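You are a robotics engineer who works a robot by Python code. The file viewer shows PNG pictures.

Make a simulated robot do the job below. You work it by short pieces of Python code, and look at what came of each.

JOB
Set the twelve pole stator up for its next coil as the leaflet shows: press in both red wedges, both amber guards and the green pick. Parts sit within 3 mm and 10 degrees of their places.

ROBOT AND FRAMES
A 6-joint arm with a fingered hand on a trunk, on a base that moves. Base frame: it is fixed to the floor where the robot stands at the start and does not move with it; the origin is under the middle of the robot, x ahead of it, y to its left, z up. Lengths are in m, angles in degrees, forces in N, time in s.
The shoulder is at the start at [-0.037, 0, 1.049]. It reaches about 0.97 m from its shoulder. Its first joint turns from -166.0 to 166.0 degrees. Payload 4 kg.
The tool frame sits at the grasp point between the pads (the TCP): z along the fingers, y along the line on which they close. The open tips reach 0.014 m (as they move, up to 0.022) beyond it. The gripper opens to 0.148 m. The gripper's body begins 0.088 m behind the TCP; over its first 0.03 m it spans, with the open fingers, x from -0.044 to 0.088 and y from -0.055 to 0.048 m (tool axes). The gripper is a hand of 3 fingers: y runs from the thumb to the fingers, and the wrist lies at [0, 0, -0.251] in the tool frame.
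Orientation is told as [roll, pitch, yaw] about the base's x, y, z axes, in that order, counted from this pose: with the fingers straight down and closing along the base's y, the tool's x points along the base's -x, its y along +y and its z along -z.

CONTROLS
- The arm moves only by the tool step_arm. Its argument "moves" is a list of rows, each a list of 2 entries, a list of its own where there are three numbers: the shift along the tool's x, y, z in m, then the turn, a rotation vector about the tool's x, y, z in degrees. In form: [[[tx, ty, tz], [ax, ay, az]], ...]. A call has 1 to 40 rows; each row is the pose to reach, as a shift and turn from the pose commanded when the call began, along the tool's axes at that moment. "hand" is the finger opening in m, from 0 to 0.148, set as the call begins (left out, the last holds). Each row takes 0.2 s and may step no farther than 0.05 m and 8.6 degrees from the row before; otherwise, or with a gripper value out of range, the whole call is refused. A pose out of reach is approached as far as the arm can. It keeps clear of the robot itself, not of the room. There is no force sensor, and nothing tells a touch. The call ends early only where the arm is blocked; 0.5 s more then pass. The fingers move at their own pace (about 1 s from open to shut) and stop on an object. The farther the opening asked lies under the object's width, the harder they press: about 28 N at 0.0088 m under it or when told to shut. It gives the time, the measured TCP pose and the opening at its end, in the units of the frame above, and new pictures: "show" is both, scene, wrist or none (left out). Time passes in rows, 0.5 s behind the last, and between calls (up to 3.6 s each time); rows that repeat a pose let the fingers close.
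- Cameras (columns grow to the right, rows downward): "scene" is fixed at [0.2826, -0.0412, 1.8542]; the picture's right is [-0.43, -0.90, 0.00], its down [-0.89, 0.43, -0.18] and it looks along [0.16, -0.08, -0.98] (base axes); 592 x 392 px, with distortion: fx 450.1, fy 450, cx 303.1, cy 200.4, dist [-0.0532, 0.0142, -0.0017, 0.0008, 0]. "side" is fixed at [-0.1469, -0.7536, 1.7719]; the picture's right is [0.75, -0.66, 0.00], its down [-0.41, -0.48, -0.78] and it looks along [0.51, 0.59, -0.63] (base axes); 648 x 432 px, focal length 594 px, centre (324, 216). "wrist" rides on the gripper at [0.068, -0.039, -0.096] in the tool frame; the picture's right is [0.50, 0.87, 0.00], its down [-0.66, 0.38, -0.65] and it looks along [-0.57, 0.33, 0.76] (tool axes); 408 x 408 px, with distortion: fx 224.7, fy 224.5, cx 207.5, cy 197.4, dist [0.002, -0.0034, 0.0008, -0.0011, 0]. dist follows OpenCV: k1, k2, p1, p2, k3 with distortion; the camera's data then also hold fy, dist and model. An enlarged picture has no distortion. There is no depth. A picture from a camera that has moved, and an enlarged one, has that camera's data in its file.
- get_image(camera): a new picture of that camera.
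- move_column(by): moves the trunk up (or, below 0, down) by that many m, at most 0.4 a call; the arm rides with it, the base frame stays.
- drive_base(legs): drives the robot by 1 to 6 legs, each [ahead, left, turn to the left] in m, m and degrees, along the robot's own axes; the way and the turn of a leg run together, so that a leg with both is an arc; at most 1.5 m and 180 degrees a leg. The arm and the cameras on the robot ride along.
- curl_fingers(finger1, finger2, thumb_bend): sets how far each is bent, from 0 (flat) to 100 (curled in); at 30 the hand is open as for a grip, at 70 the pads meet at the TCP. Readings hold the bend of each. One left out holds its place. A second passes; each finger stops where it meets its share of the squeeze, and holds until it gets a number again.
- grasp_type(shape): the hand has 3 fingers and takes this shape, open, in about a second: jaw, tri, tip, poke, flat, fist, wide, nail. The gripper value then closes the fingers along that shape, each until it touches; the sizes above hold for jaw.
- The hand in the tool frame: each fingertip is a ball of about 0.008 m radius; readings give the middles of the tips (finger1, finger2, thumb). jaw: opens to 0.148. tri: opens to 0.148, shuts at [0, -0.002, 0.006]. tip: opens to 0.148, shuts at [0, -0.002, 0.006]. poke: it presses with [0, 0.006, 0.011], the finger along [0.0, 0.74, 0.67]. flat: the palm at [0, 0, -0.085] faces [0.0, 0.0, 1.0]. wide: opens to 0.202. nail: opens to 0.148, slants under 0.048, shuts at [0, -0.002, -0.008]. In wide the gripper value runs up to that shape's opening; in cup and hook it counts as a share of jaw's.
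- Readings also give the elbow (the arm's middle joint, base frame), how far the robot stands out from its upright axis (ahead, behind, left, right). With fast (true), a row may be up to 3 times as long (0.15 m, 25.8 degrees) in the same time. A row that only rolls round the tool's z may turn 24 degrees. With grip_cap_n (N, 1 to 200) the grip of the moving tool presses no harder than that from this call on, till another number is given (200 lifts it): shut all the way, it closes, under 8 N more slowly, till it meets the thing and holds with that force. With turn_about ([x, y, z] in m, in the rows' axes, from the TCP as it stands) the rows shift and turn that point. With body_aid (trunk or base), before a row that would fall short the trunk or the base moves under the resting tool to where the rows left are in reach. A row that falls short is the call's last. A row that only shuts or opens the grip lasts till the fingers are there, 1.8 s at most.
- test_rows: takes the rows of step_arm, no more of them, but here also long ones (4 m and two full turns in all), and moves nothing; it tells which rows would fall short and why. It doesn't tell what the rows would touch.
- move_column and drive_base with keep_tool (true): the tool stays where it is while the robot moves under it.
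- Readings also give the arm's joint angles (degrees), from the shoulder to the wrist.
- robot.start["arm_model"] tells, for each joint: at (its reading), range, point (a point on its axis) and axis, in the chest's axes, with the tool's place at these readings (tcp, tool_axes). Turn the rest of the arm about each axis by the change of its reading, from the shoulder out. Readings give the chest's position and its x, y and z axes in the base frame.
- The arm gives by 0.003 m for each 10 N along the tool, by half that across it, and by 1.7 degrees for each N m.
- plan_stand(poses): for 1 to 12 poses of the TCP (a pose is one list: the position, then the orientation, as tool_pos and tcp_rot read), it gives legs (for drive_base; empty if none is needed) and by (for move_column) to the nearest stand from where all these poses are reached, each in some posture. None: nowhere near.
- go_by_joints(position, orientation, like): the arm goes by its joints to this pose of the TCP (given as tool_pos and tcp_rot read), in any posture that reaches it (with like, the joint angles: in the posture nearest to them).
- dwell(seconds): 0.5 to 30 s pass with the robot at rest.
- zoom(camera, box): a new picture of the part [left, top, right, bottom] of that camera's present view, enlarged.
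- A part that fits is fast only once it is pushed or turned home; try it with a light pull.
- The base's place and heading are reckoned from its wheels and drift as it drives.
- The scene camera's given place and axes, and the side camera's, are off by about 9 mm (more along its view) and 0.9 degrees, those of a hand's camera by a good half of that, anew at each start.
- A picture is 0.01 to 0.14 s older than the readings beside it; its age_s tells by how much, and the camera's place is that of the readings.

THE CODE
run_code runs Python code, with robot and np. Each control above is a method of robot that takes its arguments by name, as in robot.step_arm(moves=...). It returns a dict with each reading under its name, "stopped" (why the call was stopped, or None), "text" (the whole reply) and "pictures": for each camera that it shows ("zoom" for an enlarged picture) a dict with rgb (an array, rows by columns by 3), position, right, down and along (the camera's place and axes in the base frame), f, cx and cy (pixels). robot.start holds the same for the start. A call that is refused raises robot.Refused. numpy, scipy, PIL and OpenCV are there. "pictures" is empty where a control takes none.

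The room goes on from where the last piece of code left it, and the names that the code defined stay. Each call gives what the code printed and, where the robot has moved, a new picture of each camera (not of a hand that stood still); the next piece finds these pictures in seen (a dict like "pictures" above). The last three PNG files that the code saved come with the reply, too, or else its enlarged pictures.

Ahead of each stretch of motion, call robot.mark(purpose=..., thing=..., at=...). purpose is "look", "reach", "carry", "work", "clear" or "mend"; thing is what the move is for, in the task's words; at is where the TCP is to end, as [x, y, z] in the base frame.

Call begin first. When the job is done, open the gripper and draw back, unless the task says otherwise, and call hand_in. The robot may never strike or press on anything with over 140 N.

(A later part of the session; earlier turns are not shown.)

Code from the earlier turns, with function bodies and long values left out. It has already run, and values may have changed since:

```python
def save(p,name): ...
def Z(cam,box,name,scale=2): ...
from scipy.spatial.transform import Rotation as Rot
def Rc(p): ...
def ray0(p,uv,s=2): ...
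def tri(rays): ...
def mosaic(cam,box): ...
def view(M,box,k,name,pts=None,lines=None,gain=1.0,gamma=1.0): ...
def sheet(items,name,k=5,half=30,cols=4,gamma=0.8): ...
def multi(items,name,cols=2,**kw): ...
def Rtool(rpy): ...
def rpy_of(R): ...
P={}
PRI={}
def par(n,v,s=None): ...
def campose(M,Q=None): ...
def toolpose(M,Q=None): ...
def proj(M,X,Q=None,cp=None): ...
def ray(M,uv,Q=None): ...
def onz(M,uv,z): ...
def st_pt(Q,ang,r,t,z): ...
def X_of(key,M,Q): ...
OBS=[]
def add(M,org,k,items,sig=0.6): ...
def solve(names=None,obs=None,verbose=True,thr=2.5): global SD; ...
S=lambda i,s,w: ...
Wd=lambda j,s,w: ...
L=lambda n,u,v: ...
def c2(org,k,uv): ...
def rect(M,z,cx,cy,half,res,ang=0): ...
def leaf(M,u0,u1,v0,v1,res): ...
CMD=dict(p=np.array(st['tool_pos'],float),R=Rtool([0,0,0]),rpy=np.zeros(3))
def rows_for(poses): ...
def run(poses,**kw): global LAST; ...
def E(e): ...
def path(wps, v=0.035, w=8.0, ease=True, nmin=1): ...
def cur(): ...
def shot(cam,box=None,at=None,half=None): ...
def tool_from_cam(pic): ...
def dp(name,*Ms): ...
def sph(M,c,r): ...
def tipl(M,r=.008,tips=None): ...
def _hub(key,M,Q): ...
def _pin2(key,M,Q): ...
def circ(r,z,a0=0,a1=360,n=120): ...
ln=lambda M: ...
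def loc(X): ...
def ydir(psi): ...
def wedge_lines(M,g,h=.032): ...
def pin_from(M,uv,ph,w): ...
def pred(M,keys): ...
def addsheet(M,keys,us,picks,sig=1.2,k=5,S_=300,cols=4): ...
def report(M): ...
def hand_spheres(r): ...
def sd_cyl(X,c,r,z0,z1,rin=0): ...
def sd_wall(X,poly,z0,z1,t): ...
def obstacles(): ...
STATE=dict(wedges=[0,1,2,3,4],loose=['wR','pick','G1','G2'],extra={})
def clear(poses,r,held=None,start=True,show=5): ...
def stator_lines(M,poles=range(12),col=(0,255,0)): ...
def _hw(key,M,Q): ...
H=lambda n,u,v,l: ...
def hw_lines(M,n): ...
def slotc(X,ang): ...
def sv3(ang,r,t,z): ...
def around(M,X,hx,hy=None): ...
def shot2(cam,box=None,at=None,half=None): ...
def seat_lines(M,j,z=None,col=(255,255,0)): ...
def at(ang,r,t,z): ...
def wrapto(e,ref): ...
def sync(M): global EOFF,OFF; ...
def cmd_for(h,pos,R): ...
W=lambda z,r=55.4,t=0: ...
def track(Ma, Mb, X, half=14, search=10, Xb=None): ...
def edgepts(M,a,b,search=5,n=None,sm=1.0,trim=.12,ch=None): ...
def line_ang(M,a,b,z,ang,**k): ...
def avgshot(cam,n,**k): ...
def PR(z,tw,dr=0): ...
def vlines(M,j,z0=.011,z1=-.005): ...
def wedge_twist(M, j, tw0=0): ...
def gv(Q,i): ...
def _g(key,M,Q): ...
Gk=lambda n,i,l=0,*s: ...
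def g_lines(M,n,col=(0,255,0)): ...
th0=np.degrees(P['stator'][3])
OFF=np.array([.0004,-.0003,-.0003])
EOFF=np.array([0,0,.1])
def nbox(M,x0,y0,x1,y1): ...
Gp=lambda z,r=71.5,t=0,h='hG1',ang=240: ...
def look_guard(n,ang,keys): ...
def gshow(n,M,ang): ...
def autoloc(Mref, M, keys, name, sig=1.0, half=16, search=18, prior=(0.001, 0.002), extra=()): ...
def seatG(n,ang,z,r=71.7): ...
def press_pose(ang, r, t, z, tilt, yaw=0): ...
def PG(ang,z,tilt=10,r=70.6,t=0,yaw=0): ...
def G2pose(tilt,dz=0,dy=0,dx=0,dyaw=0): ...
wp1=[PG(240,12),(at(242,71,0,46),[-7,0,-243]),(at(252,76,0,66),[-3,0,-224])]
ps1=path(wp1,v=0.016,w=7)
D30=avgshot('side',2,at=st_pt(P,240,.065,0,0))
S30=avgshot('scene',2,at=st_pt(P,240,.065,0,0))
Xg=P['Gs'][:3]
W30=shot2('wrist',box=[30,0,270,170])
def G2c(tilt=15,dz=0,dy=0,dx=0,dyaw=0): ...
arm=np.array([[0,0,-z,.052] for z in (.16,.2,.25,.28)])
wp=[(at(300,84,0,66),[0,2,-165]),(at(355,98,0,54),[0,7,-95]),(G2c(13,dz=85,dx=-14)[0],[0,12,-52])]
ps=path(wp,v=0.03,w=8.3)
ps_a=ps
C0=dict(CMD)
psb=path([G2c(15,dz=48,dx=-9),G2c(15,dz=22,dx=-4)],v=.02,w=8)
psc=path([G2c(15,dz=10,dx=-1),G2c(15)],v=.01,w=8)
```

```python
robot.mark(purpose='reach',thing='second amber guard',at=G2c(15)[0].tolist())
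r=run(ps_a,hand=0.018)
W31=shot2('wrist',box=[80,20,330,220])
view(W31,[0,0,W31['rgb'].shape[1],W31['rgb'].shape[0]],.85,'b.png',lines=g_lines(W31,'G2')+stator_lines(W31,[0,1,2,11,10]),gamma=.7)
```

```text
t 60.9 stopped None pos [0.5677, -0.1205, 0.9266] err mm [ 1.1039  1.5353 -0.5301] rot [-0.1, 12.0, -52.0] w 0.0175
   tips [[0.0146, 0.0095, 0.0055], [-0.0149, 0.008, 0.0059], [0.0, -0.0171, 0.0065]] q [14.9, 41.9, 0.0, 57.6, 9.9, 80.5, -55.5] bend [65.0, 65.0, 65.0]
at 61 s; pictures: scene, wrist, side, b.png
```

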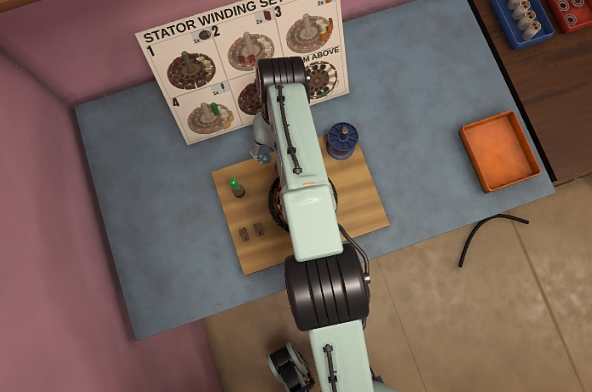

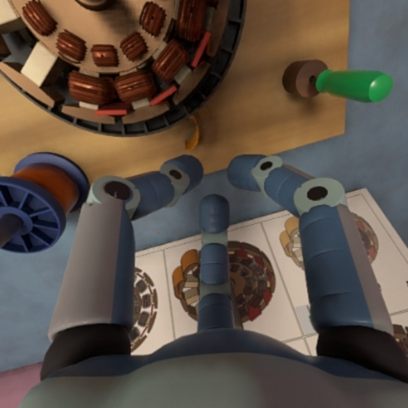

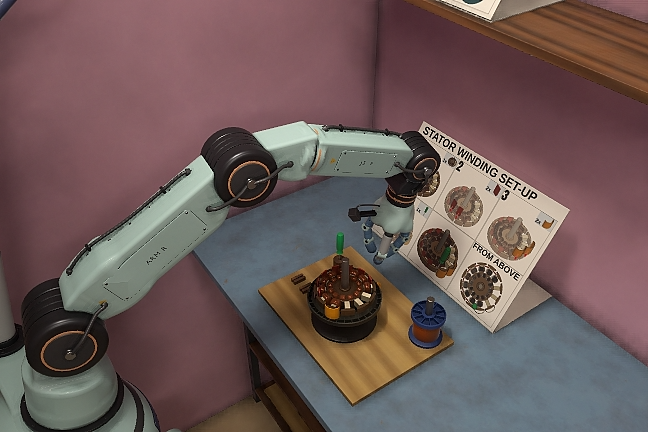

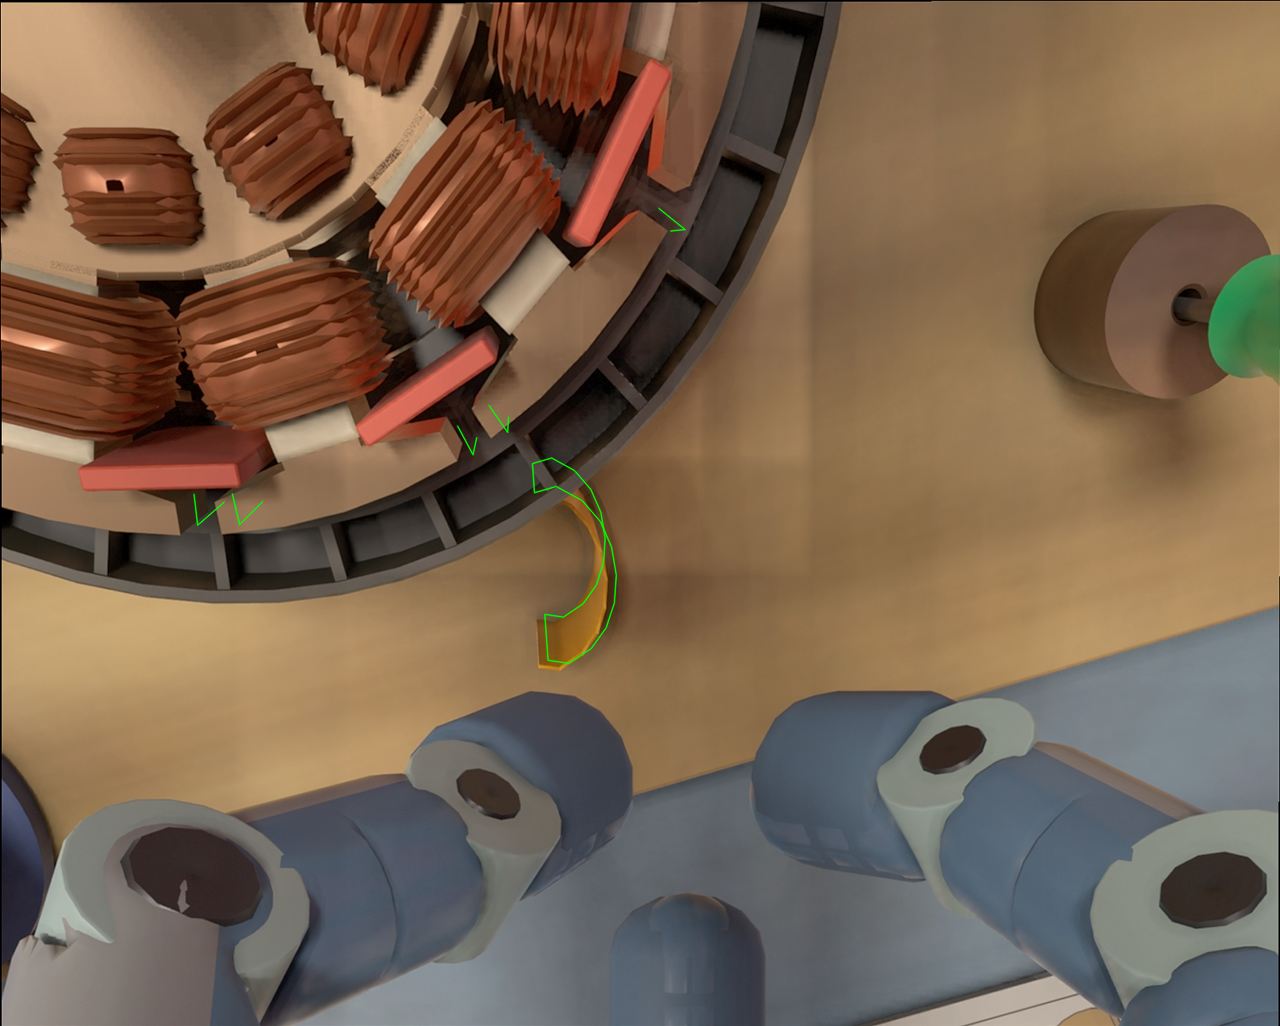

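```python
W31=shot2('wrist',box=[0,0,408,190])
keys=[S(11,-1,'o'),S(11,1,'o'),S(0,-1,'o'),S(0,1,'o'),S(1,-1,'o'),S(1,1,'o'),S(2,-1,'o'),S(2,1,'o'),S(3,-1,'o'),Gk('G2',-5,0),Gk('G2',-5,1),Gk('G2',0,0)]
us=pred(W31,keys); print(np.round(us))
sheet([(W31,u) for u in us],'a.png',k=4,half=37.5,gamma=.6)
view(W31,[0,0,W31['rgb'].shape[1],W31['rgb'].shape[0]],.6,'b.png',lines=g_lines(W31,'G2')+stator_lines(W31,[0,1,2,3,11,10]),gamma=.7)
```

```text
[[  17.  389.]
 [ 348.  643.]
 [ 403.  670.]
 [ 719.  746.]
 [ 768.  745.]
 [1042.  663.]
 [1083.  637.]
 [1292.  398.]
 [1319.  345.]
 [1131.  905.]
 [1127.  851.]
 [1211.  805.]]
at 61 s; pictures: a.png, b.png
```

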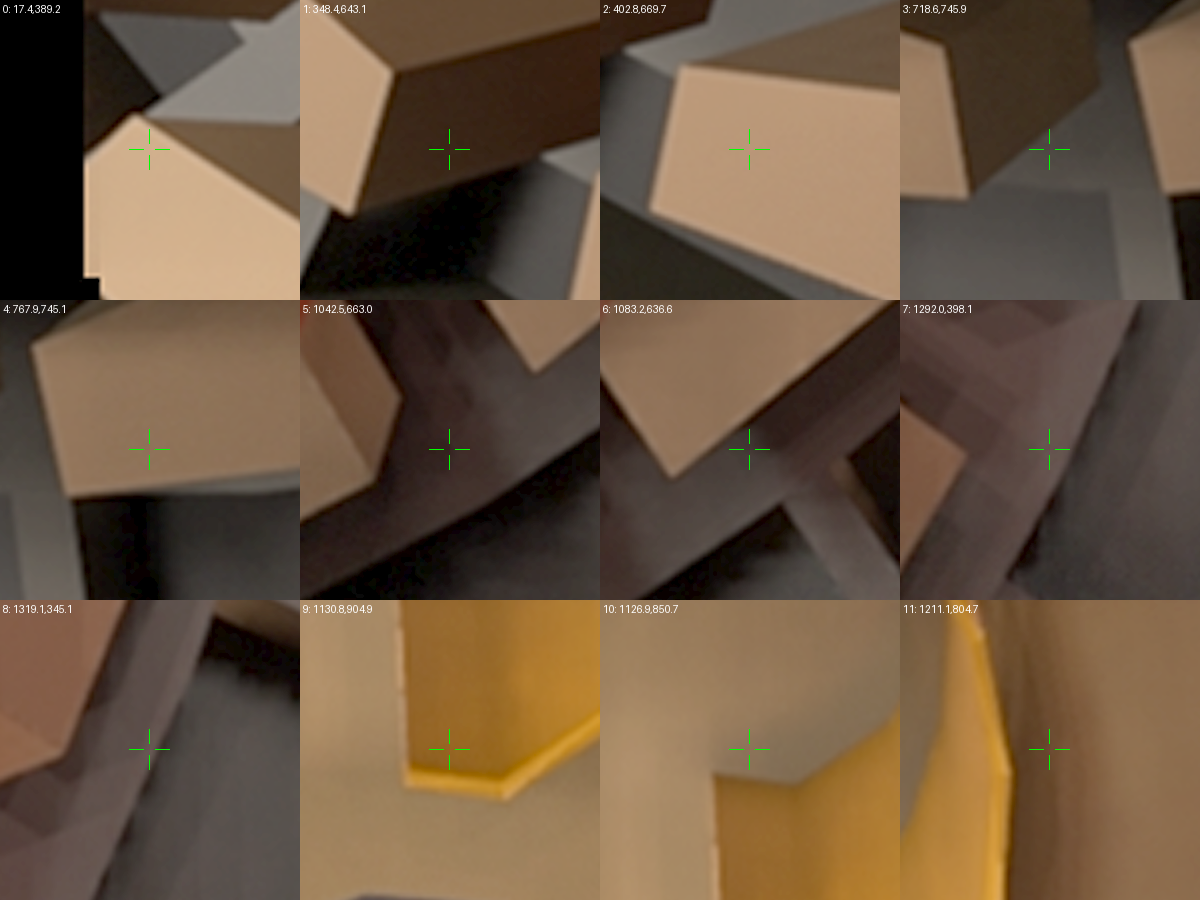

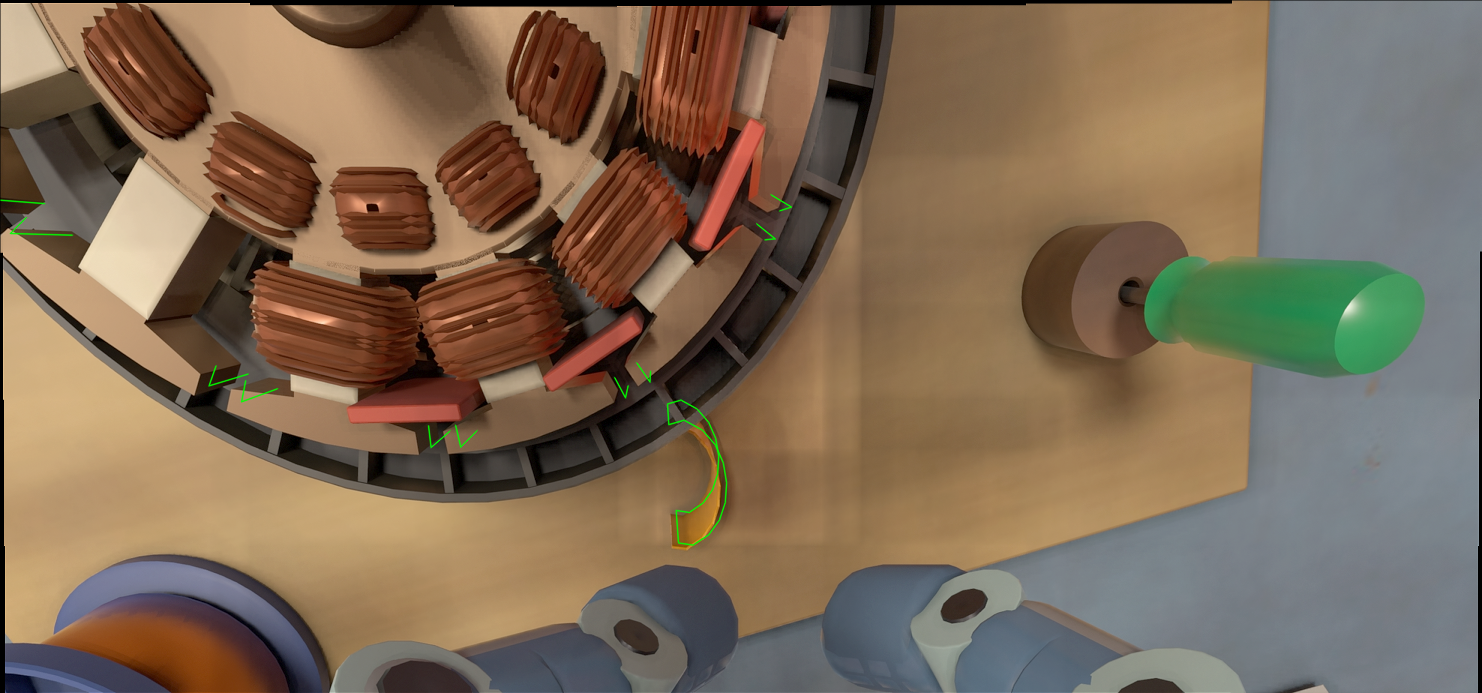

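```python
dp('dp31',W31); PRI['dp31']=(np.zeros(6),np.array([.0015]*3+[.003]*3))
keys[0]=S(11,-1,'i')
addsheet(W31,keys,us,[(135,113),(355,214),(649,210),(969,199),(66,497),(375,483),(673,479),(966,456),(62,757),(405,777),(712,773),(1003,772)],sig=1.3,k=4)
g2old=P['G2'].copy()
solve(['dp31','G2'],[o_ for o_ in OBS if o_[0].get('dp')=='dp31' or (o_[1][0]=='g' and o_[1][1]=='G2')])
report(W31); print(P['G2'],g2old,np.degrees(P['G2'][3]),SD['G2'])
pt=P['picktop']
D31=avgshot('side',3,at=pt-[0,0,.02])
D31g=avgshot('side',3,at=st_pt(P,240,.055,0,0))
multi([(W31,around(W31,P['G2'][:3],150),2.2,dict(lines=g_lines(W31,'G2'))),(D31,around(D31,pt-[0,0,.025],150),2.2,dict(pts=[proj(D31,pt)]))],'a.png',gamma=.7)
view(W31,[1650,300,2450,700],1.75,'b.png',gamma=.7,pts=[proj(W31,pt)])
view(D31g,[0,0,648,432],2,'c.png',gamma=.7,lines=g_lines(D31g,'Gs')+seat_lines(D31g,5)+seat_lines(D31g,6))
```

```text
rms(sig) 0.5995138384193281
true [ 0.5672 -0.1213  0.9262] [  0.208   11.9667 -52.1724]  true-cmd mm [ 0.5733  0.7025 -0.9224] true-read [ 0.3164  1.3639 -1.2603] true-cam [ 1.3457 -0.6131  1.1191] [ -0.1576  12.0326 -51.9207]
[ 0.5517 -0.1193  0.8411 -0.3498] [ 0.5517 -0.1193  0.8411 -0.3496] -20.0433944367991 [0.     0.0001 0.0001 0.0028]
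at 61 s; pictures: a.png, b.png, c.png
```

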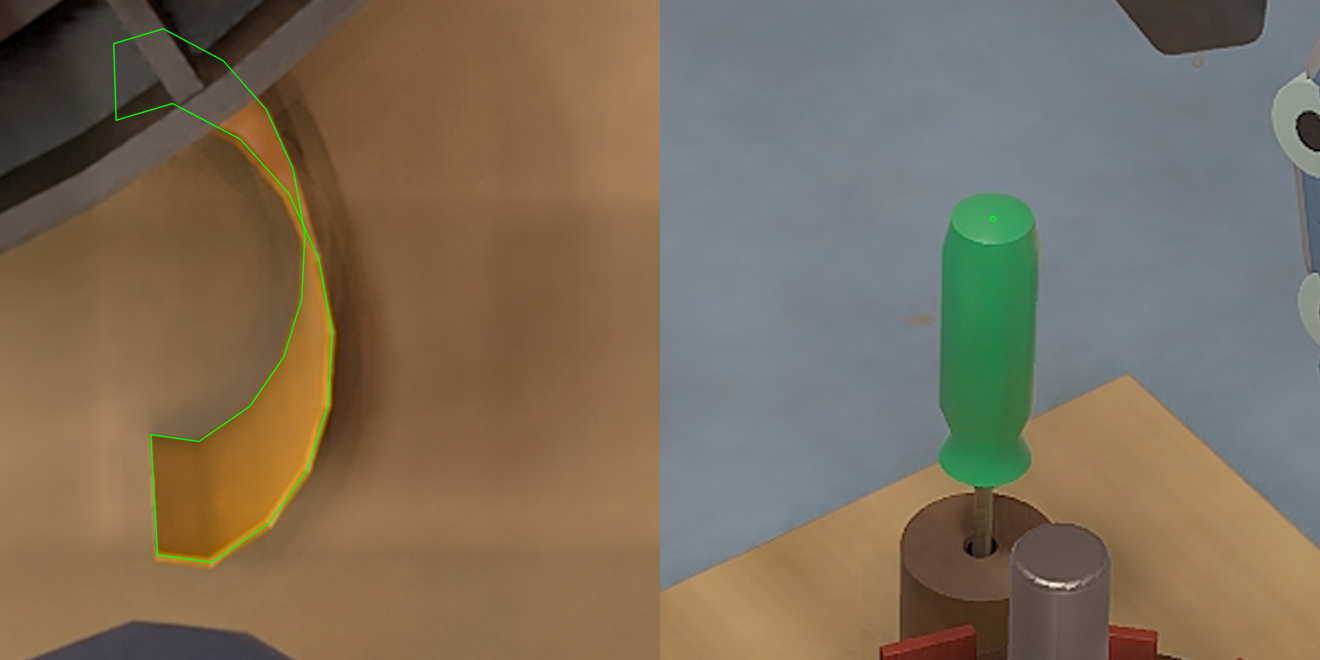

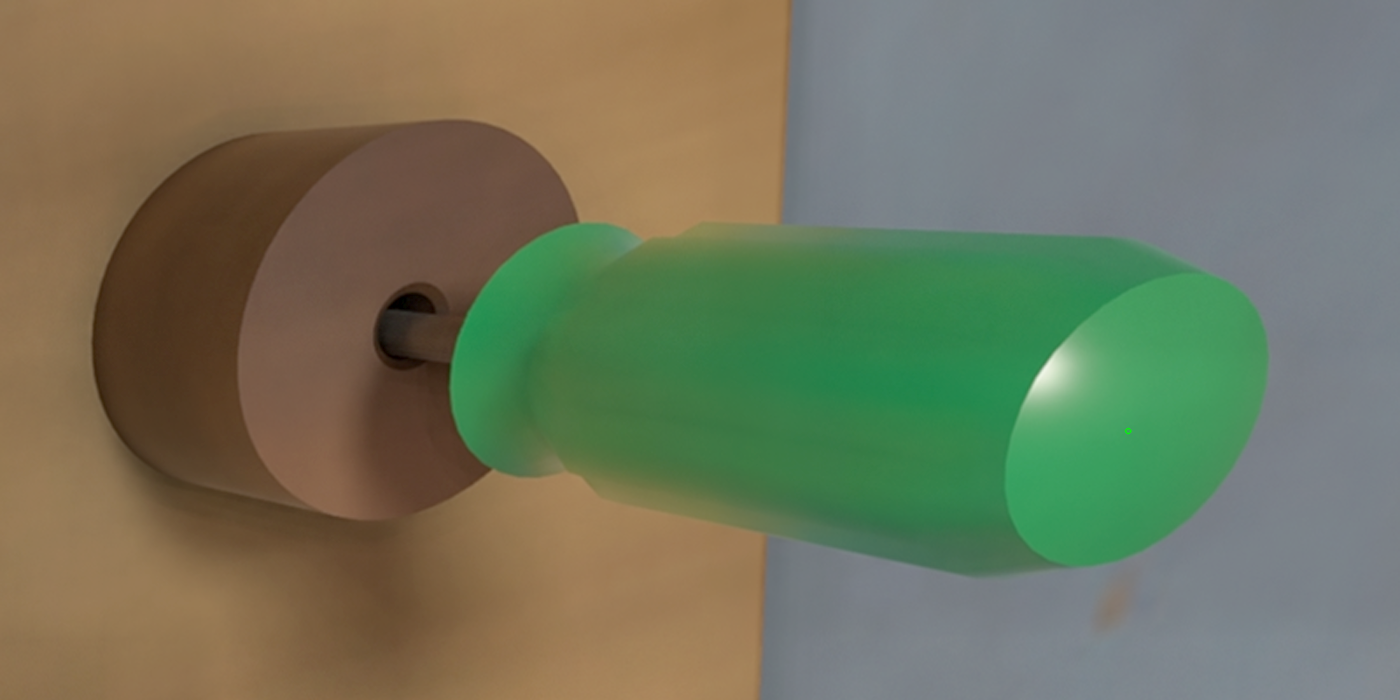

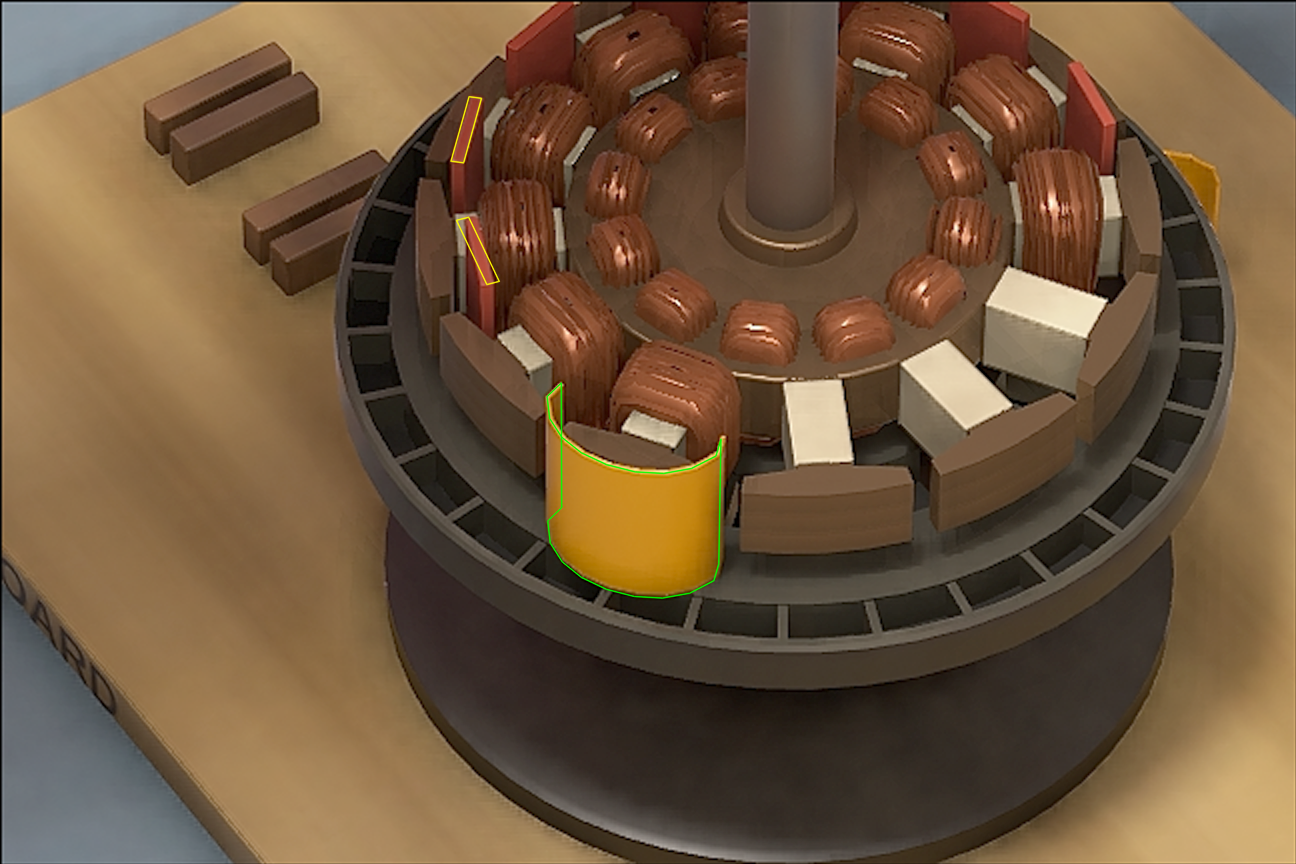

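```python
sync(W31); print(OFF,EOFF)
ps=path([G2c(15,dz=46,dx=-9),G2c(15,dz=22,dx=-4),G2c(15,dz=8,dx=-1),G2c(15)],v=.014,w=7)
Ot=[(p+OFF,e) for p,e in ps]; clear(Ot,16.8,held=arm,start=False); print(len(ps))
r=run(ps)
W32=shot2('wrist',box=[100,80,320,260]); 
view(W32,[0,0,W32['rgb'].shape[1],W32['rgb'].shape[0]],.9,'b.png',lines=g_lines(W32,'G2')+stator_lines(W32,[0,1,2,3,11,10]),gamma=.6)
```

```text
[ 0.0006  0.0007 -0.0009] [ 0.208  -0.0333 -0.1724]
clearance: [('plate', 3.7, 'row8', 'sph11'), ('G2', 3.9, 'row7', 'sph62'), ('board', 11.7, 'row8', 'sph41'), ('foot', 17.0, 'row8', 'sph62'), ('shaft', 17.6, 'row8', 'sph87')]
10
t 63.3 stopped None pos [0.5525, -0.1177, 0.8431] err mm [-0.82    1.0014 -0.2029] rot [0.1, 14.8, -19.9] w 0.0175
   tips [[0.0146, 0.0095, 0.0055], [-0.0149, 0.008, 0.0059], [0.0, -0.0171, 0.0065]] q [12.4, 48.9, 0.0, 58.2, 4.2, 77.7, -84.0] bend [65.0, 65.0, 65.0]
at 63 s; pictures: scene, wrist, side, b.png
```

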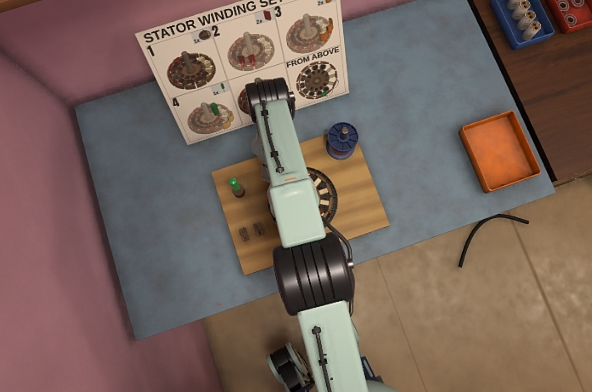

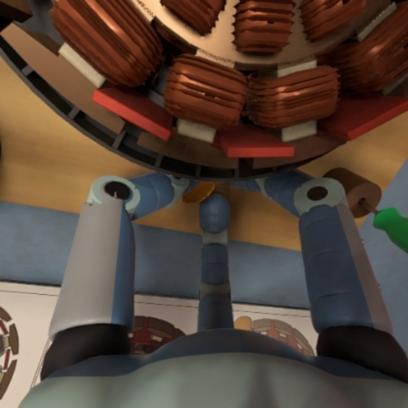

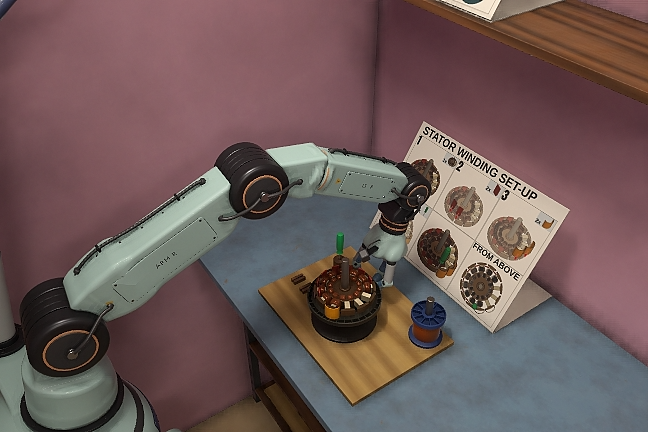

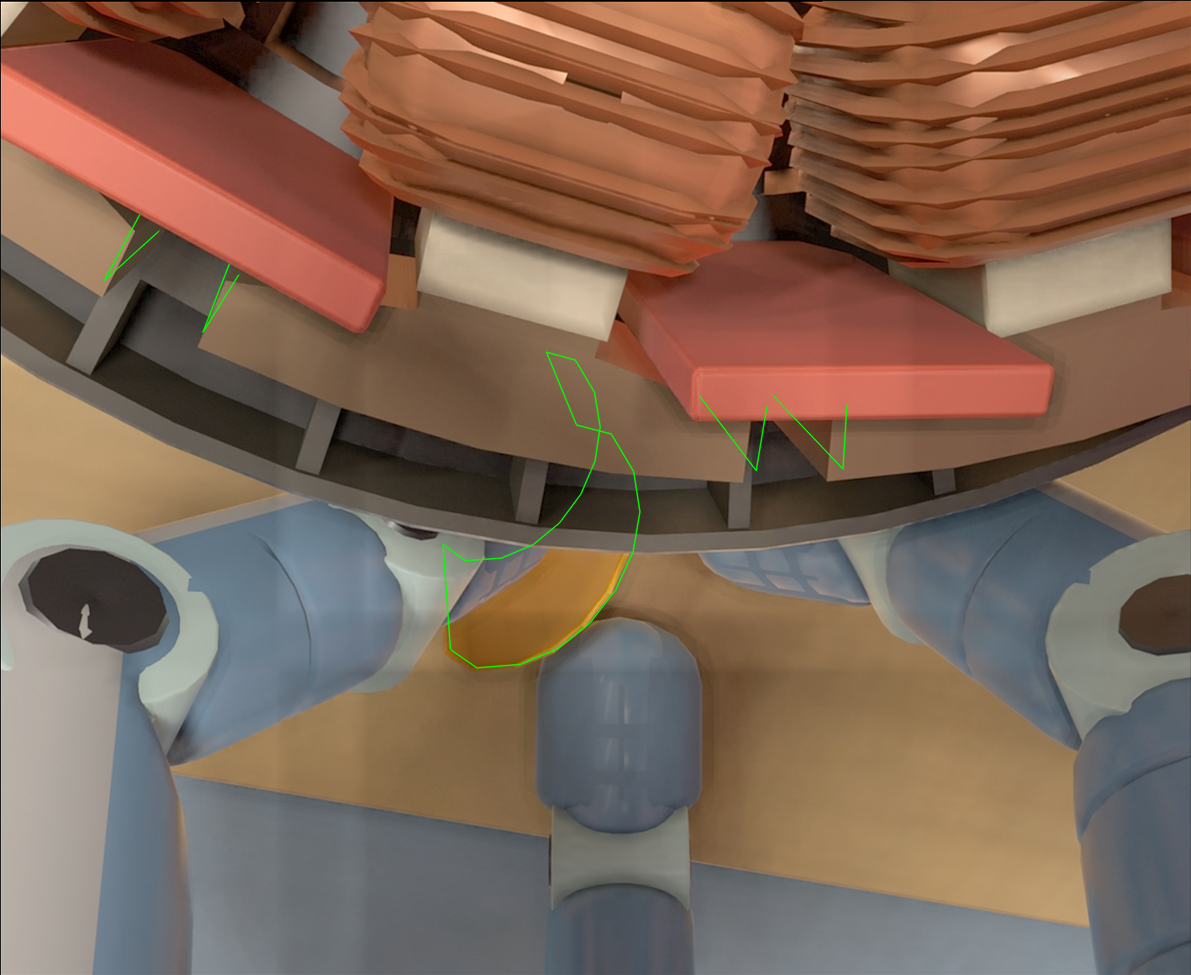

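```python
dp('dp32',W32); PRI['dp32']=(np.zeros(6),np.array([.001]*3+[.002]*3))
add(W32,[0,0],.9,[(S(0,1,'o'),(104,296)),(S(1,-1,'o'),(198,347)),(S(1,1,'o'),(744,482)),(S(2,-1,'o'),(828,481)),(Gk('G2',-4,0),(474,668))],sig=2)
solve(['dp32'],[o_ for o_ in OBS if o_[0].get('dp')=='dp32']); tp,tR=report(W32)
print('want',G2pose(15)[0],'diff in tool mm',tR.T@(tp-G2pose(15)[0])*1e3)
```

```text
rms(sig) 0.5873314220941205
true [ 0.553  -0.1178  0.8433] [  0.215   14.8574 -20.0257]  true-cmd mm [-0.2803  0.9464  0.0038] true-read [-0.8535  0.2439  0.9263] true-cam [-0.3655  0.7739  1.1879] [ -0.0323  14.8433 -19.8366]
want [ 0.5539 -0.118   0.8424] diff in tool mm [ 1.0933 -0.0606 -0.6685]
at 63 s; pictures: none, as the robot has not moved
```

```python
r=run([(CMD['p'],CMD['rpy'])],hand=0.0,grip_cap_n=10)
W33=shot2('wrist',box=[140,140,280,240]); W33['dp']='dp32'
view(W33,[0,0,W33['rgb'].shape[1],W33['rgb'].shape[0]],1.4,'b.png',lines=g_lines(W33,'G2')+stator_lines(W33,[0,1,2,3,11,10]),gamma=.6)
```

```text
t 64.4 stopped None pos [0.5526, -0.1179, 0.8433] err mm [-0.72    0.8014 -0.0029] rot [0.1, 14.8, -19.9] w 0.0001
   tips [[0.0058, 0.0032, 0.0058], [-0.0067, 0.0044, 0.0047], [-0.0001, -0.008, 0.0057]] q [12.4, 48.8, 0.0, 58.2, 4.2, 77.7, -84.0] bend [70.0, 70.0, 70.0]
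at 64 s; pictures: scene, wrist, side, b.png
```

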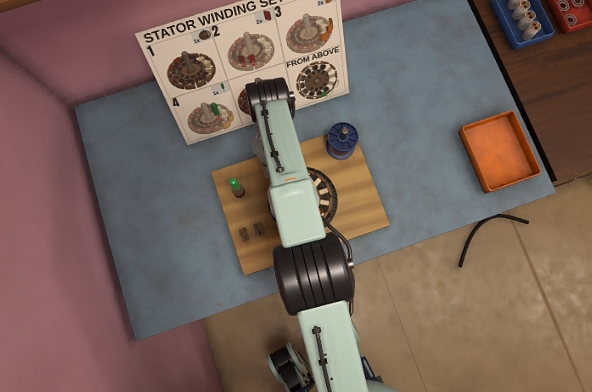

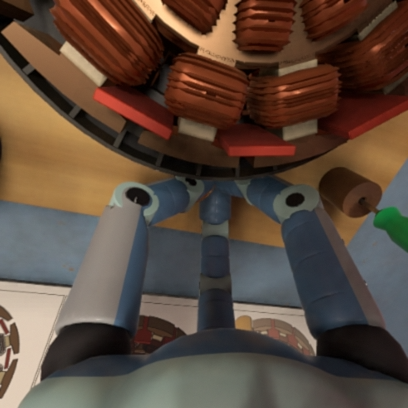

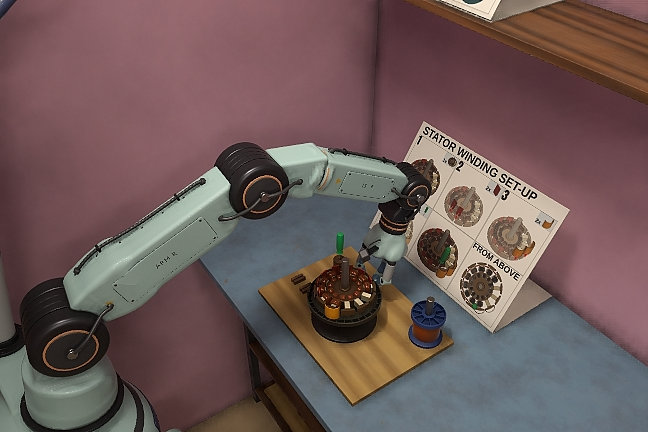

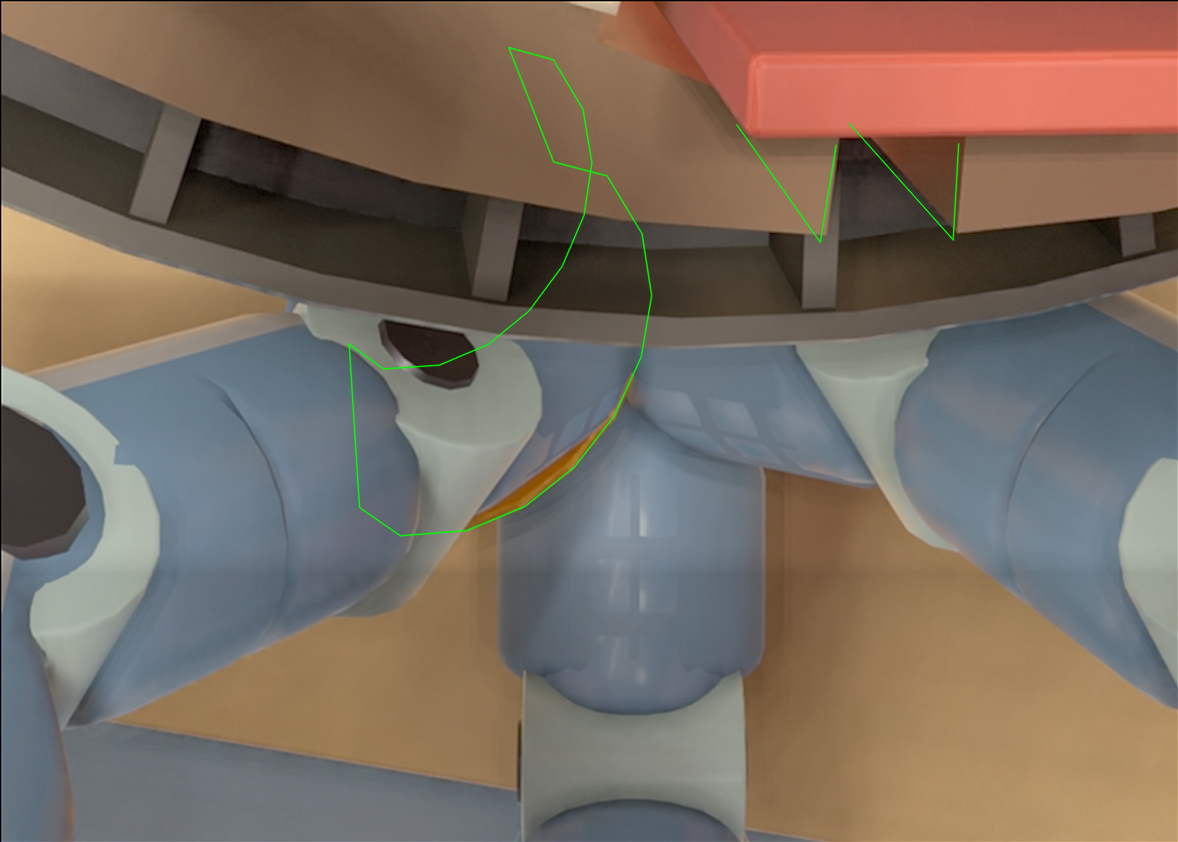

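```python
g=P['G2']; Rg=Rtool([0,0,np.degrees(g[3])])
P['hG2']=np.r_[tR.T@(g[:3]+[0,0,.0005]-tp),Rot.from_matrix(tR.T@Rg).as_rotvec()]
PRI['hG2']=(P['hG2'].copy(),np.array([.002]*3+[.1]*3)); print(P['hG2'])
def held_pts(h):
    Mx=dict(W32); Mx.pop('dp',None); Mx['pose']=(np.zeros(3),np.eye(3)); out=[]
    for i in range(-5,6):
        a=X_of(Gk(h,i,0),Mx,P); b=X_of(Gk(h,i,1),Mx,P)
        for t in(0,.33,.66,1): out.append(np.r_[a*(1-t)+b*t,.001])
    return np.array(out)
H2=held_pts('hG2'); print(H2[[0,3,20,23,40,43]])
STATE['loose']=['pick']
sync(W32)
def Gw(pos,yaw,h='hG2'): return cmd_for(P[h],np.array(pos),Rtool([0,0,yaw]))
up=lambda dz,out,yaw:Gw(g[:3]+np.array([out*.985,out*.15,dz])/1e3,yaw)
wp=[up(12,1.5,-20),up(40,7,-20),up(78,12,-26),up(110,8,-48)]
psA=path(wp,v=.02,w=7); print(len(psA))
T=lambda ps:[(p+OFF,e) for p,e in ps]
clear(T(psA),7,held=np.r_[H2,arm],start=False,show=6)
C0=dict(CMD); CMD.update(p=psA[-1][0],rpy=psA[-1][1],R=Rtool(psA[-1][1]))
def Gs_(ang,r,z,yaw):
    p,e=Gw(st_pt(P,ang,r/1e3,0,z/1e3),yaw); e=wrapto(e,[0,0,yaw]); return p,e
wp=[Gs_(355,97,58,-100),Gs_(310,82,56,-160),Gs_(276,73,50,-207),Gs_(270,71.5,42,th0+180-360)]
psB=path(wp,v=.03,w=8.3); print(len(psB),psB[-1])
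clear(T(psB),7,held=np.r_[H2,arm],start=False,show=6)
for z in (32,19): clear(T([Gs_(270,71.5,z,th0-180)]),7,start=False); clear(T([Gs_(270,71.5,z,th0-180)]),12,start=False)
CMD.update(C0)
```

```text
[ 0.0002 -0.0019  0.0018  0.0037 -0.2593 -0.0002]
[[-0.0137 -0.015  -0.0019  0.001 ]
 [-0.0215 -0.0151  0.0272  0.001 ]
 [ 0.0002 -0.0019  0.0018  0.001 ]
 [-0.0075 -0.0021  0.0309  0.001 ]
 [ 0.0142 -0.015   0.0055  0.001 ]
 [ 0.0065 -0.0151  0.0346  0.001 ]]
9
clearance: [('plate', 5.4, 'row0', 'sph12'), ('foot', 9.2, 'row0', 'sph132'), ('board', 10.6, 'row0', 'sph104'), ('shaft', 18.1, 'row0', 'sph87'), ('stator', 19.5, 'row0', 'sph10'), ('W2', 26.6, 'row0', 'sph8')]
22 (array([ 0.4092, -0.1927,  0.9459]), array([  -0.    ,   15.    , -217.0827]))
clearance: [('G1s', 2.1, 'row20', 'sph92'), ('coils', 8.3, 'row20', 'sph132'), ('shaft', 10.1, 'row20', 'sph48'), ('stator', 10.9, 'row20', 'sph96'), ('W0', 24.7, 'row2', 'sph132'), ('W1', 25.8, 'row1', 'sph132')]
clearance: [('shaft', 10.0, 'row0', 'sph48'), ('coils', 14.2, 'row0', 'sph62'), ('G1s', 15.5, 'row0', 'sph41'), ('stator', 17.5, 'row0', 'sph62'), ('plate', 36.6, 'row0', 'sph41')]
clearance: [('shaft', 9.2, 'row0', 'sph48'), ('coils', 11.8, 'row0', 'sph62'), ('G1s', 14.7, 'row0', 'sph41'), ('stator', 17.5, 'row0', 'sph62'), ('plate', 35.6, 'row0', 'sph41')]
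clearance: [('stator', 4.5, 'row0', 'sph62'), ('coils', 4.9, 'row0', 'sph61'), ('G1s', 9.1, 'row0', 'sph61'), ('shaft', 10.0, 'row0', 'sph48'), ('plate', 23.6, 'row0', 'sph41')]
clearance: [('coils', 1.0, 'row0', 'sph62'), ('stator', 4.5, 'row0', 'sph62'), ('G1s', 8.4, 'row0', 'sph62'), ('shaft', 9.2, 'row0', 'sph48'), ('plate', 22.6, 'row0', 'sph41')]
at 64 s; pictures: none, as the robot has not moved
```

```python
robot.mark(purpose='carry',thing='second amber guard',at=Gs_(270,71.5,19,th0-180)[0].tolist())
r=run(psA)
W34=shot2('wrist',box=[140,110,280,240])
D34=avgshot('side',2,at=CMD['p']-[0,0,.015])
multi([(W34,[0,0,W34['rgb'].shape[1],W34['rgb'].shape[0]],.9,dict(lines=g_lines(W34,'hG2'))),(D34,around(D34,CMD['p']-[0,0,.015],110),3.2,dict(lines=g_lines(D34,'hG2')))],'a.png',gamma=.7)
```

```text
t 66.7 stopped None pos [0.5618, -0.1177, 0.9531] err mm [0.005  0.5921 0.2971] rot [-0.3, 15.1, -47.8] w 0.0006
   tips [[0.0058, 0.004, 0.0064], [-0.0057, 0.0042, 0.0053], [0.0004, -0.0071, 0.0056]] q [15.2, 42.6, 0.0, 52.4, 10.5, 88.1, -59.0] bend [71.0, 71.0, 70.0]
at 67 s; pictures: scene, wrist, side, a.png
```

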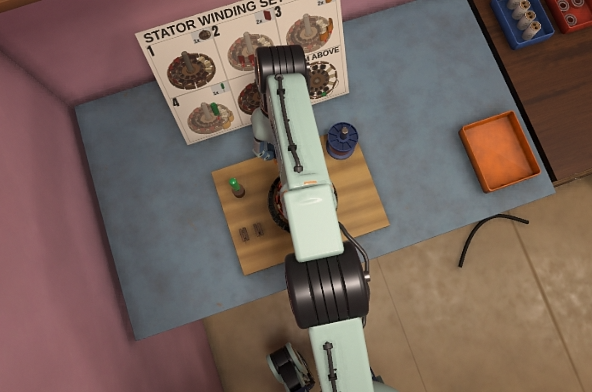

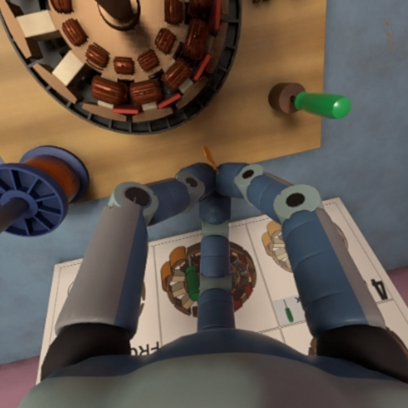

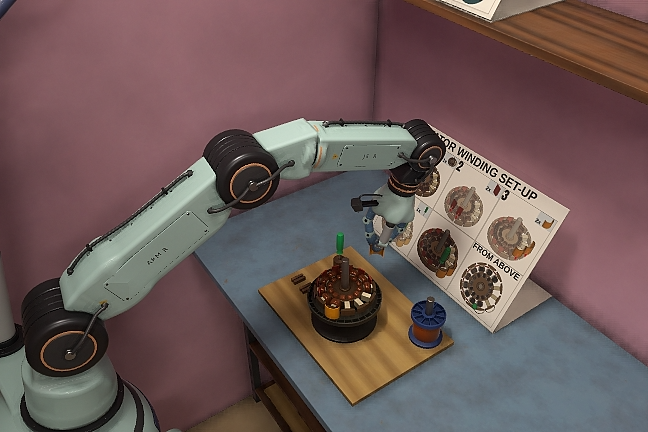

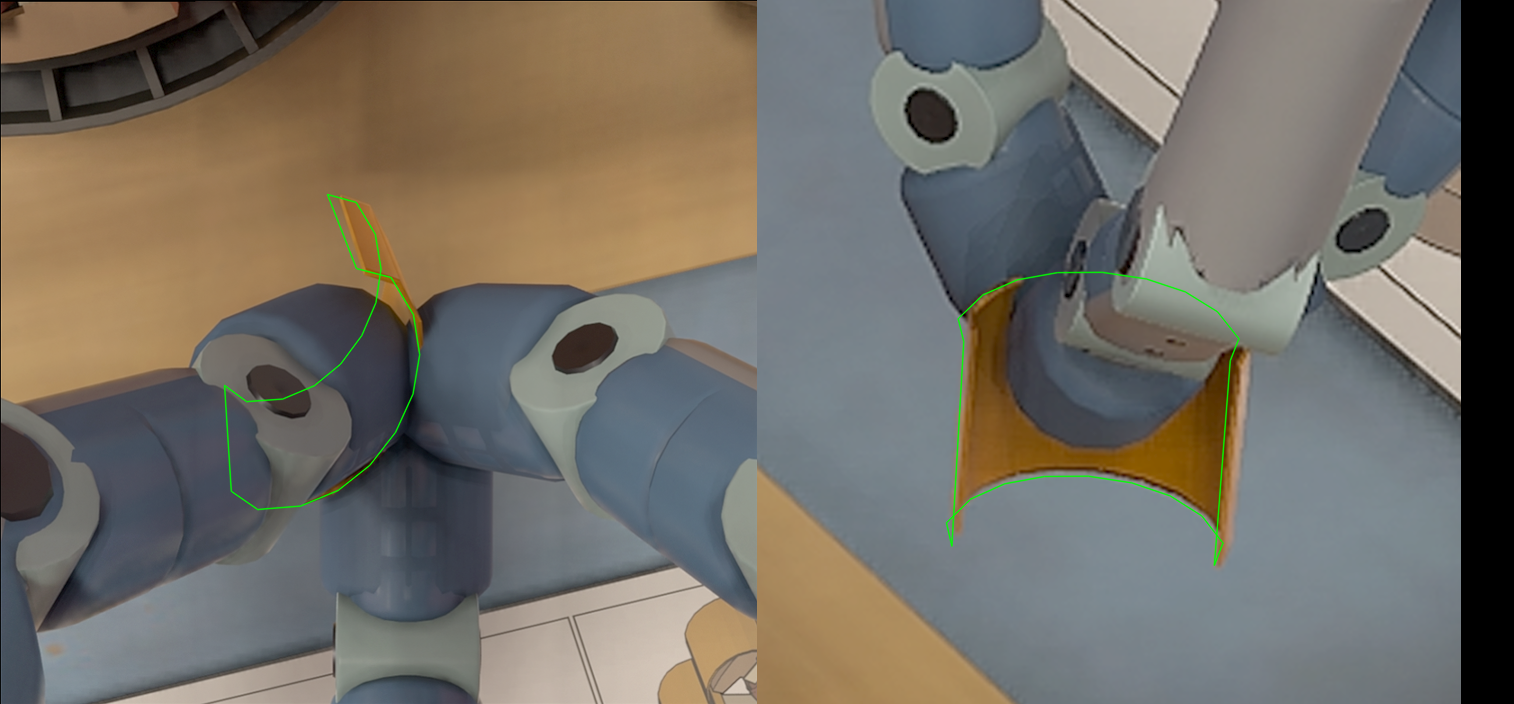

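```python
W34f=shot2('wrist',box=[0,0,408,190])
ks=[S(11,-1,'i'),S(11,1,'o'),S(0,-1,'o'),S(0,1,'o'),S(1,-1,'o'),S(1,1,'o'),S(2,-1,'o'),S(2,1,'o'),S(3,-1,'o')]
autoloc(W31,W34f,ks,'dp34',extra=(W34,D34),half=16,search=20)
k34=[Gk('hG2',5,1),Gk('hG2',4,1),Gk('hG2',5,0),Gk('hG2',4,0)]; u34=pred(W34,k34)
k34d=[Gk('hG2',5,1),Gk('hG2',-5,1),Gk('hG2',4,0),Gk('hG2',-4,0)]; u34d=pred(D34,k34d)
sheet([(W34,u) for u in u34]+[(D34,u) for u in u34d],'a.png',k=5,half=30,gamma=.7)
```

```text
[0.8, 0.97, 0.98, 0.73, 0.97, 0.95, 0.91, 0.91]
rms(sig) 0.6610794189272988
true [ 0.562  -0.1182  0.9527] [  0.1974  14.8299 -47.9199]  true-cmd mm [ 0.2205  0.1081 -0.0744] true-read [ 0.5007 -0.8383 -0.0783] true-cam [ 0.4315 -0.6667  1.2876] [ -0.3199  15.1107 -47.8098]
at 67 s; pictures: a.png
```

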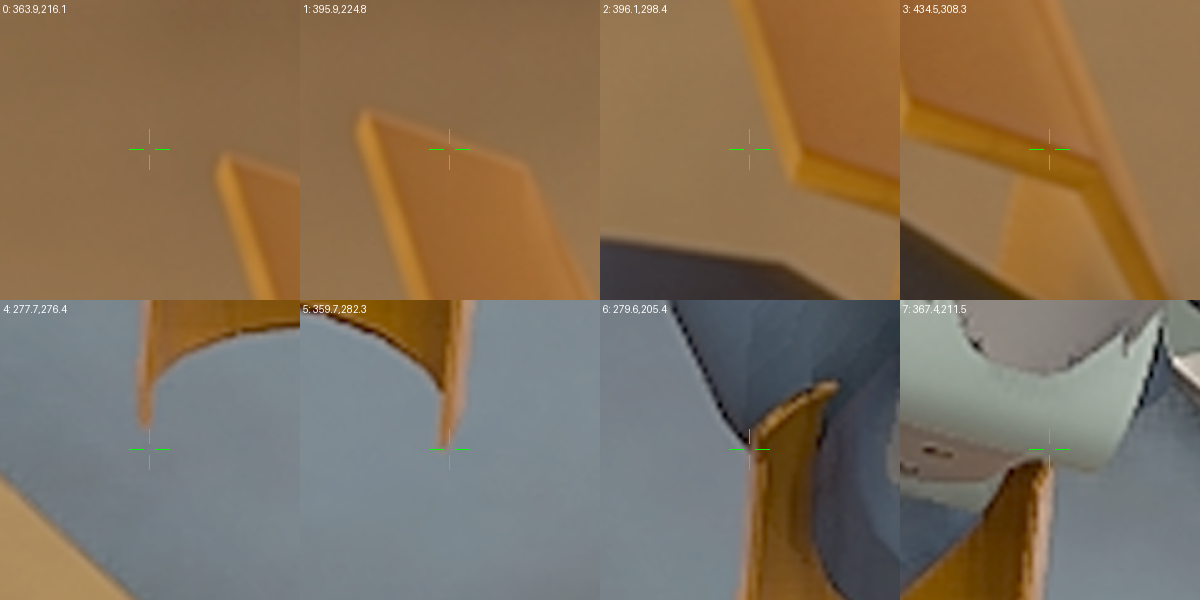

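```python
addsheet(W34,k34,u34,[(222,164),(520,174),(796,165),(1091,176)],sig=1.0)
addsheet(D34,[None]*4+k34d,[None]*4+u34d,[None]*4+[(144,429,.8),(444,451,.8),(755,436,1.2),(1047,467,1.5)])
solve(['hG2','dp34'],[o_ for o_ in OBS if o_[0].get('dp')=='dp34']); print(P['hG2'][:3]*1e3,np.degrees(P['hG2'][3:]),SD['hG2']); report(W34f)
H2=held_pts('hG2')
OFF=np.array([0.0003,-0.0006,0.0002]); EOFF=np.array([0.15,-0.19,0.3])
wp=[Gs_(355,97,58,-100),Gs_(310,82,57,-160),Gs_(276,73,52,-207),Gs_(270,71.5,45,th0-180)]
psB=path(wp,v=.03,w=8.3); print(len(psB),psB[-1],CMD['rpy'])
clear(T(psB),7,held=np.r_[H2,arm],start=False,show=6)
print(max(np.linalg.norm(r_[1]) for r_ in rows_for(psB)))
multi([(W34,[250,100,550,400],2,dict(lines=g_lines(W34,'hG2'))),(D34,around(D34,CMD['p']-[0,0,.015],75),4,dict(lines=g_lines(D34,'hG2')))],'a.png',gamma=.7)
```

```text
rms(sig) 0.52921229263427
[-0.2304 -2.056   1.2542] [ -1.6358 -14.1962   3.3329] [0.0002 0.0003 0.0004 0.004  0.0033 0.0139]
true [ 0.562  -0.1182  0.9528] [  0.2089  14.8538 -47.923 ]  true-cmd mm [ 0.2314  0.0781 -0.0313] true-read [ 0.5117 -0.8683 -0.0351] true-cam [ 0.4424 -0.6967  1.3307] [ -0.3199  15.1107 -47.8098]
22 (array([ 0.4091, -0.1917,  0.9482]), array([  -1.3957,   14.4248, -214.3604])) [ -0.      15.     -47.8276]
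clearance: [('G1s', 4.8, 'row20', 'sph92'), ('coils', 10.0, 'row20', 'sph92'), ('shaft', 12.7, 'row20', 'sph48'), ('stator', 13.9, 'row20', 'sph96'), ('W0', 25.4, 'row2', 'sph132'), ('W1', 26.8, 'row1', 'sph132')]
166.1795161579653
at 67 s; pictures: a.png
```

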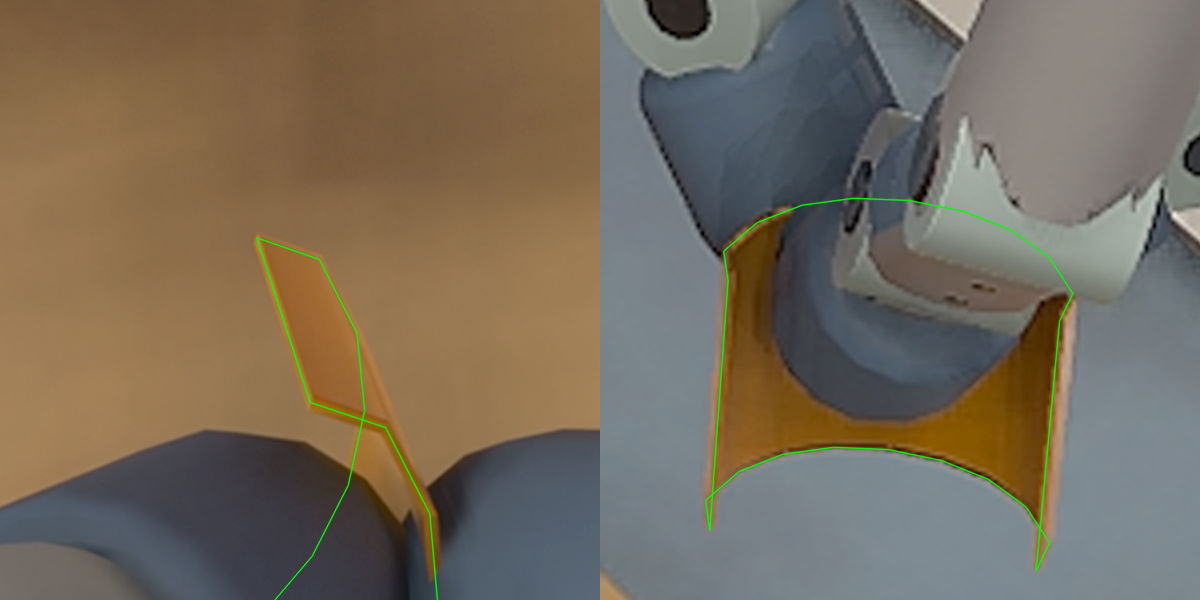

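```python
wp=[Gs_(355,97,58,-100),Gs_(310,82,57,-160),Gs_(276,73,52,-207),Gs_(270,71.5,43,th0-180)]
psB=path(wp,v=.03,w=8.3)
r=run(psB)
W35=shot2('wrist',box=[60,20,300,240])
D35=avgshot('side',3,at=st_pt(P,270,.062,0,.012))
S35=avgshot('scene',2,at=st_pt(P,270,.062,0,.012))
view(W35,[0,0,W35['rgb'].shape[1],W35['rgb'].shape[0]],.85,'b.png',lines=g_lines(W35,'hG2')+stator_lines(W35,[8,9,10,11,0]),gamma=.6)
view(D35,[0,0,648,432],2,'a.png',gamma=.7,lines=g_lines(D35,'hG2')+g_lines(D35,'Gs',(0,255,255))+stator_lines(D35,[9,10,11]))
```

```text
t 71.6 stopped None pos [0.4091, -0.1905, 0.9455] err mm [-0.0055  1.1937 -0.7082] rot [-1.4, 14.6, 145.9] w 0.0003
   tips [[0.0058, 0.004, 0.0064], [-0.0057, 0.0042, 0.0053], [-0.0002, -0.0071, 0.0056]] q [24.0, 7.1, 0.0, 116.5, 5.3, 32.5, 96.7] bend [71.0, 71.0, 70.0]
at 72 s; pictures: scene, wrist, side, b.png, a.png
```

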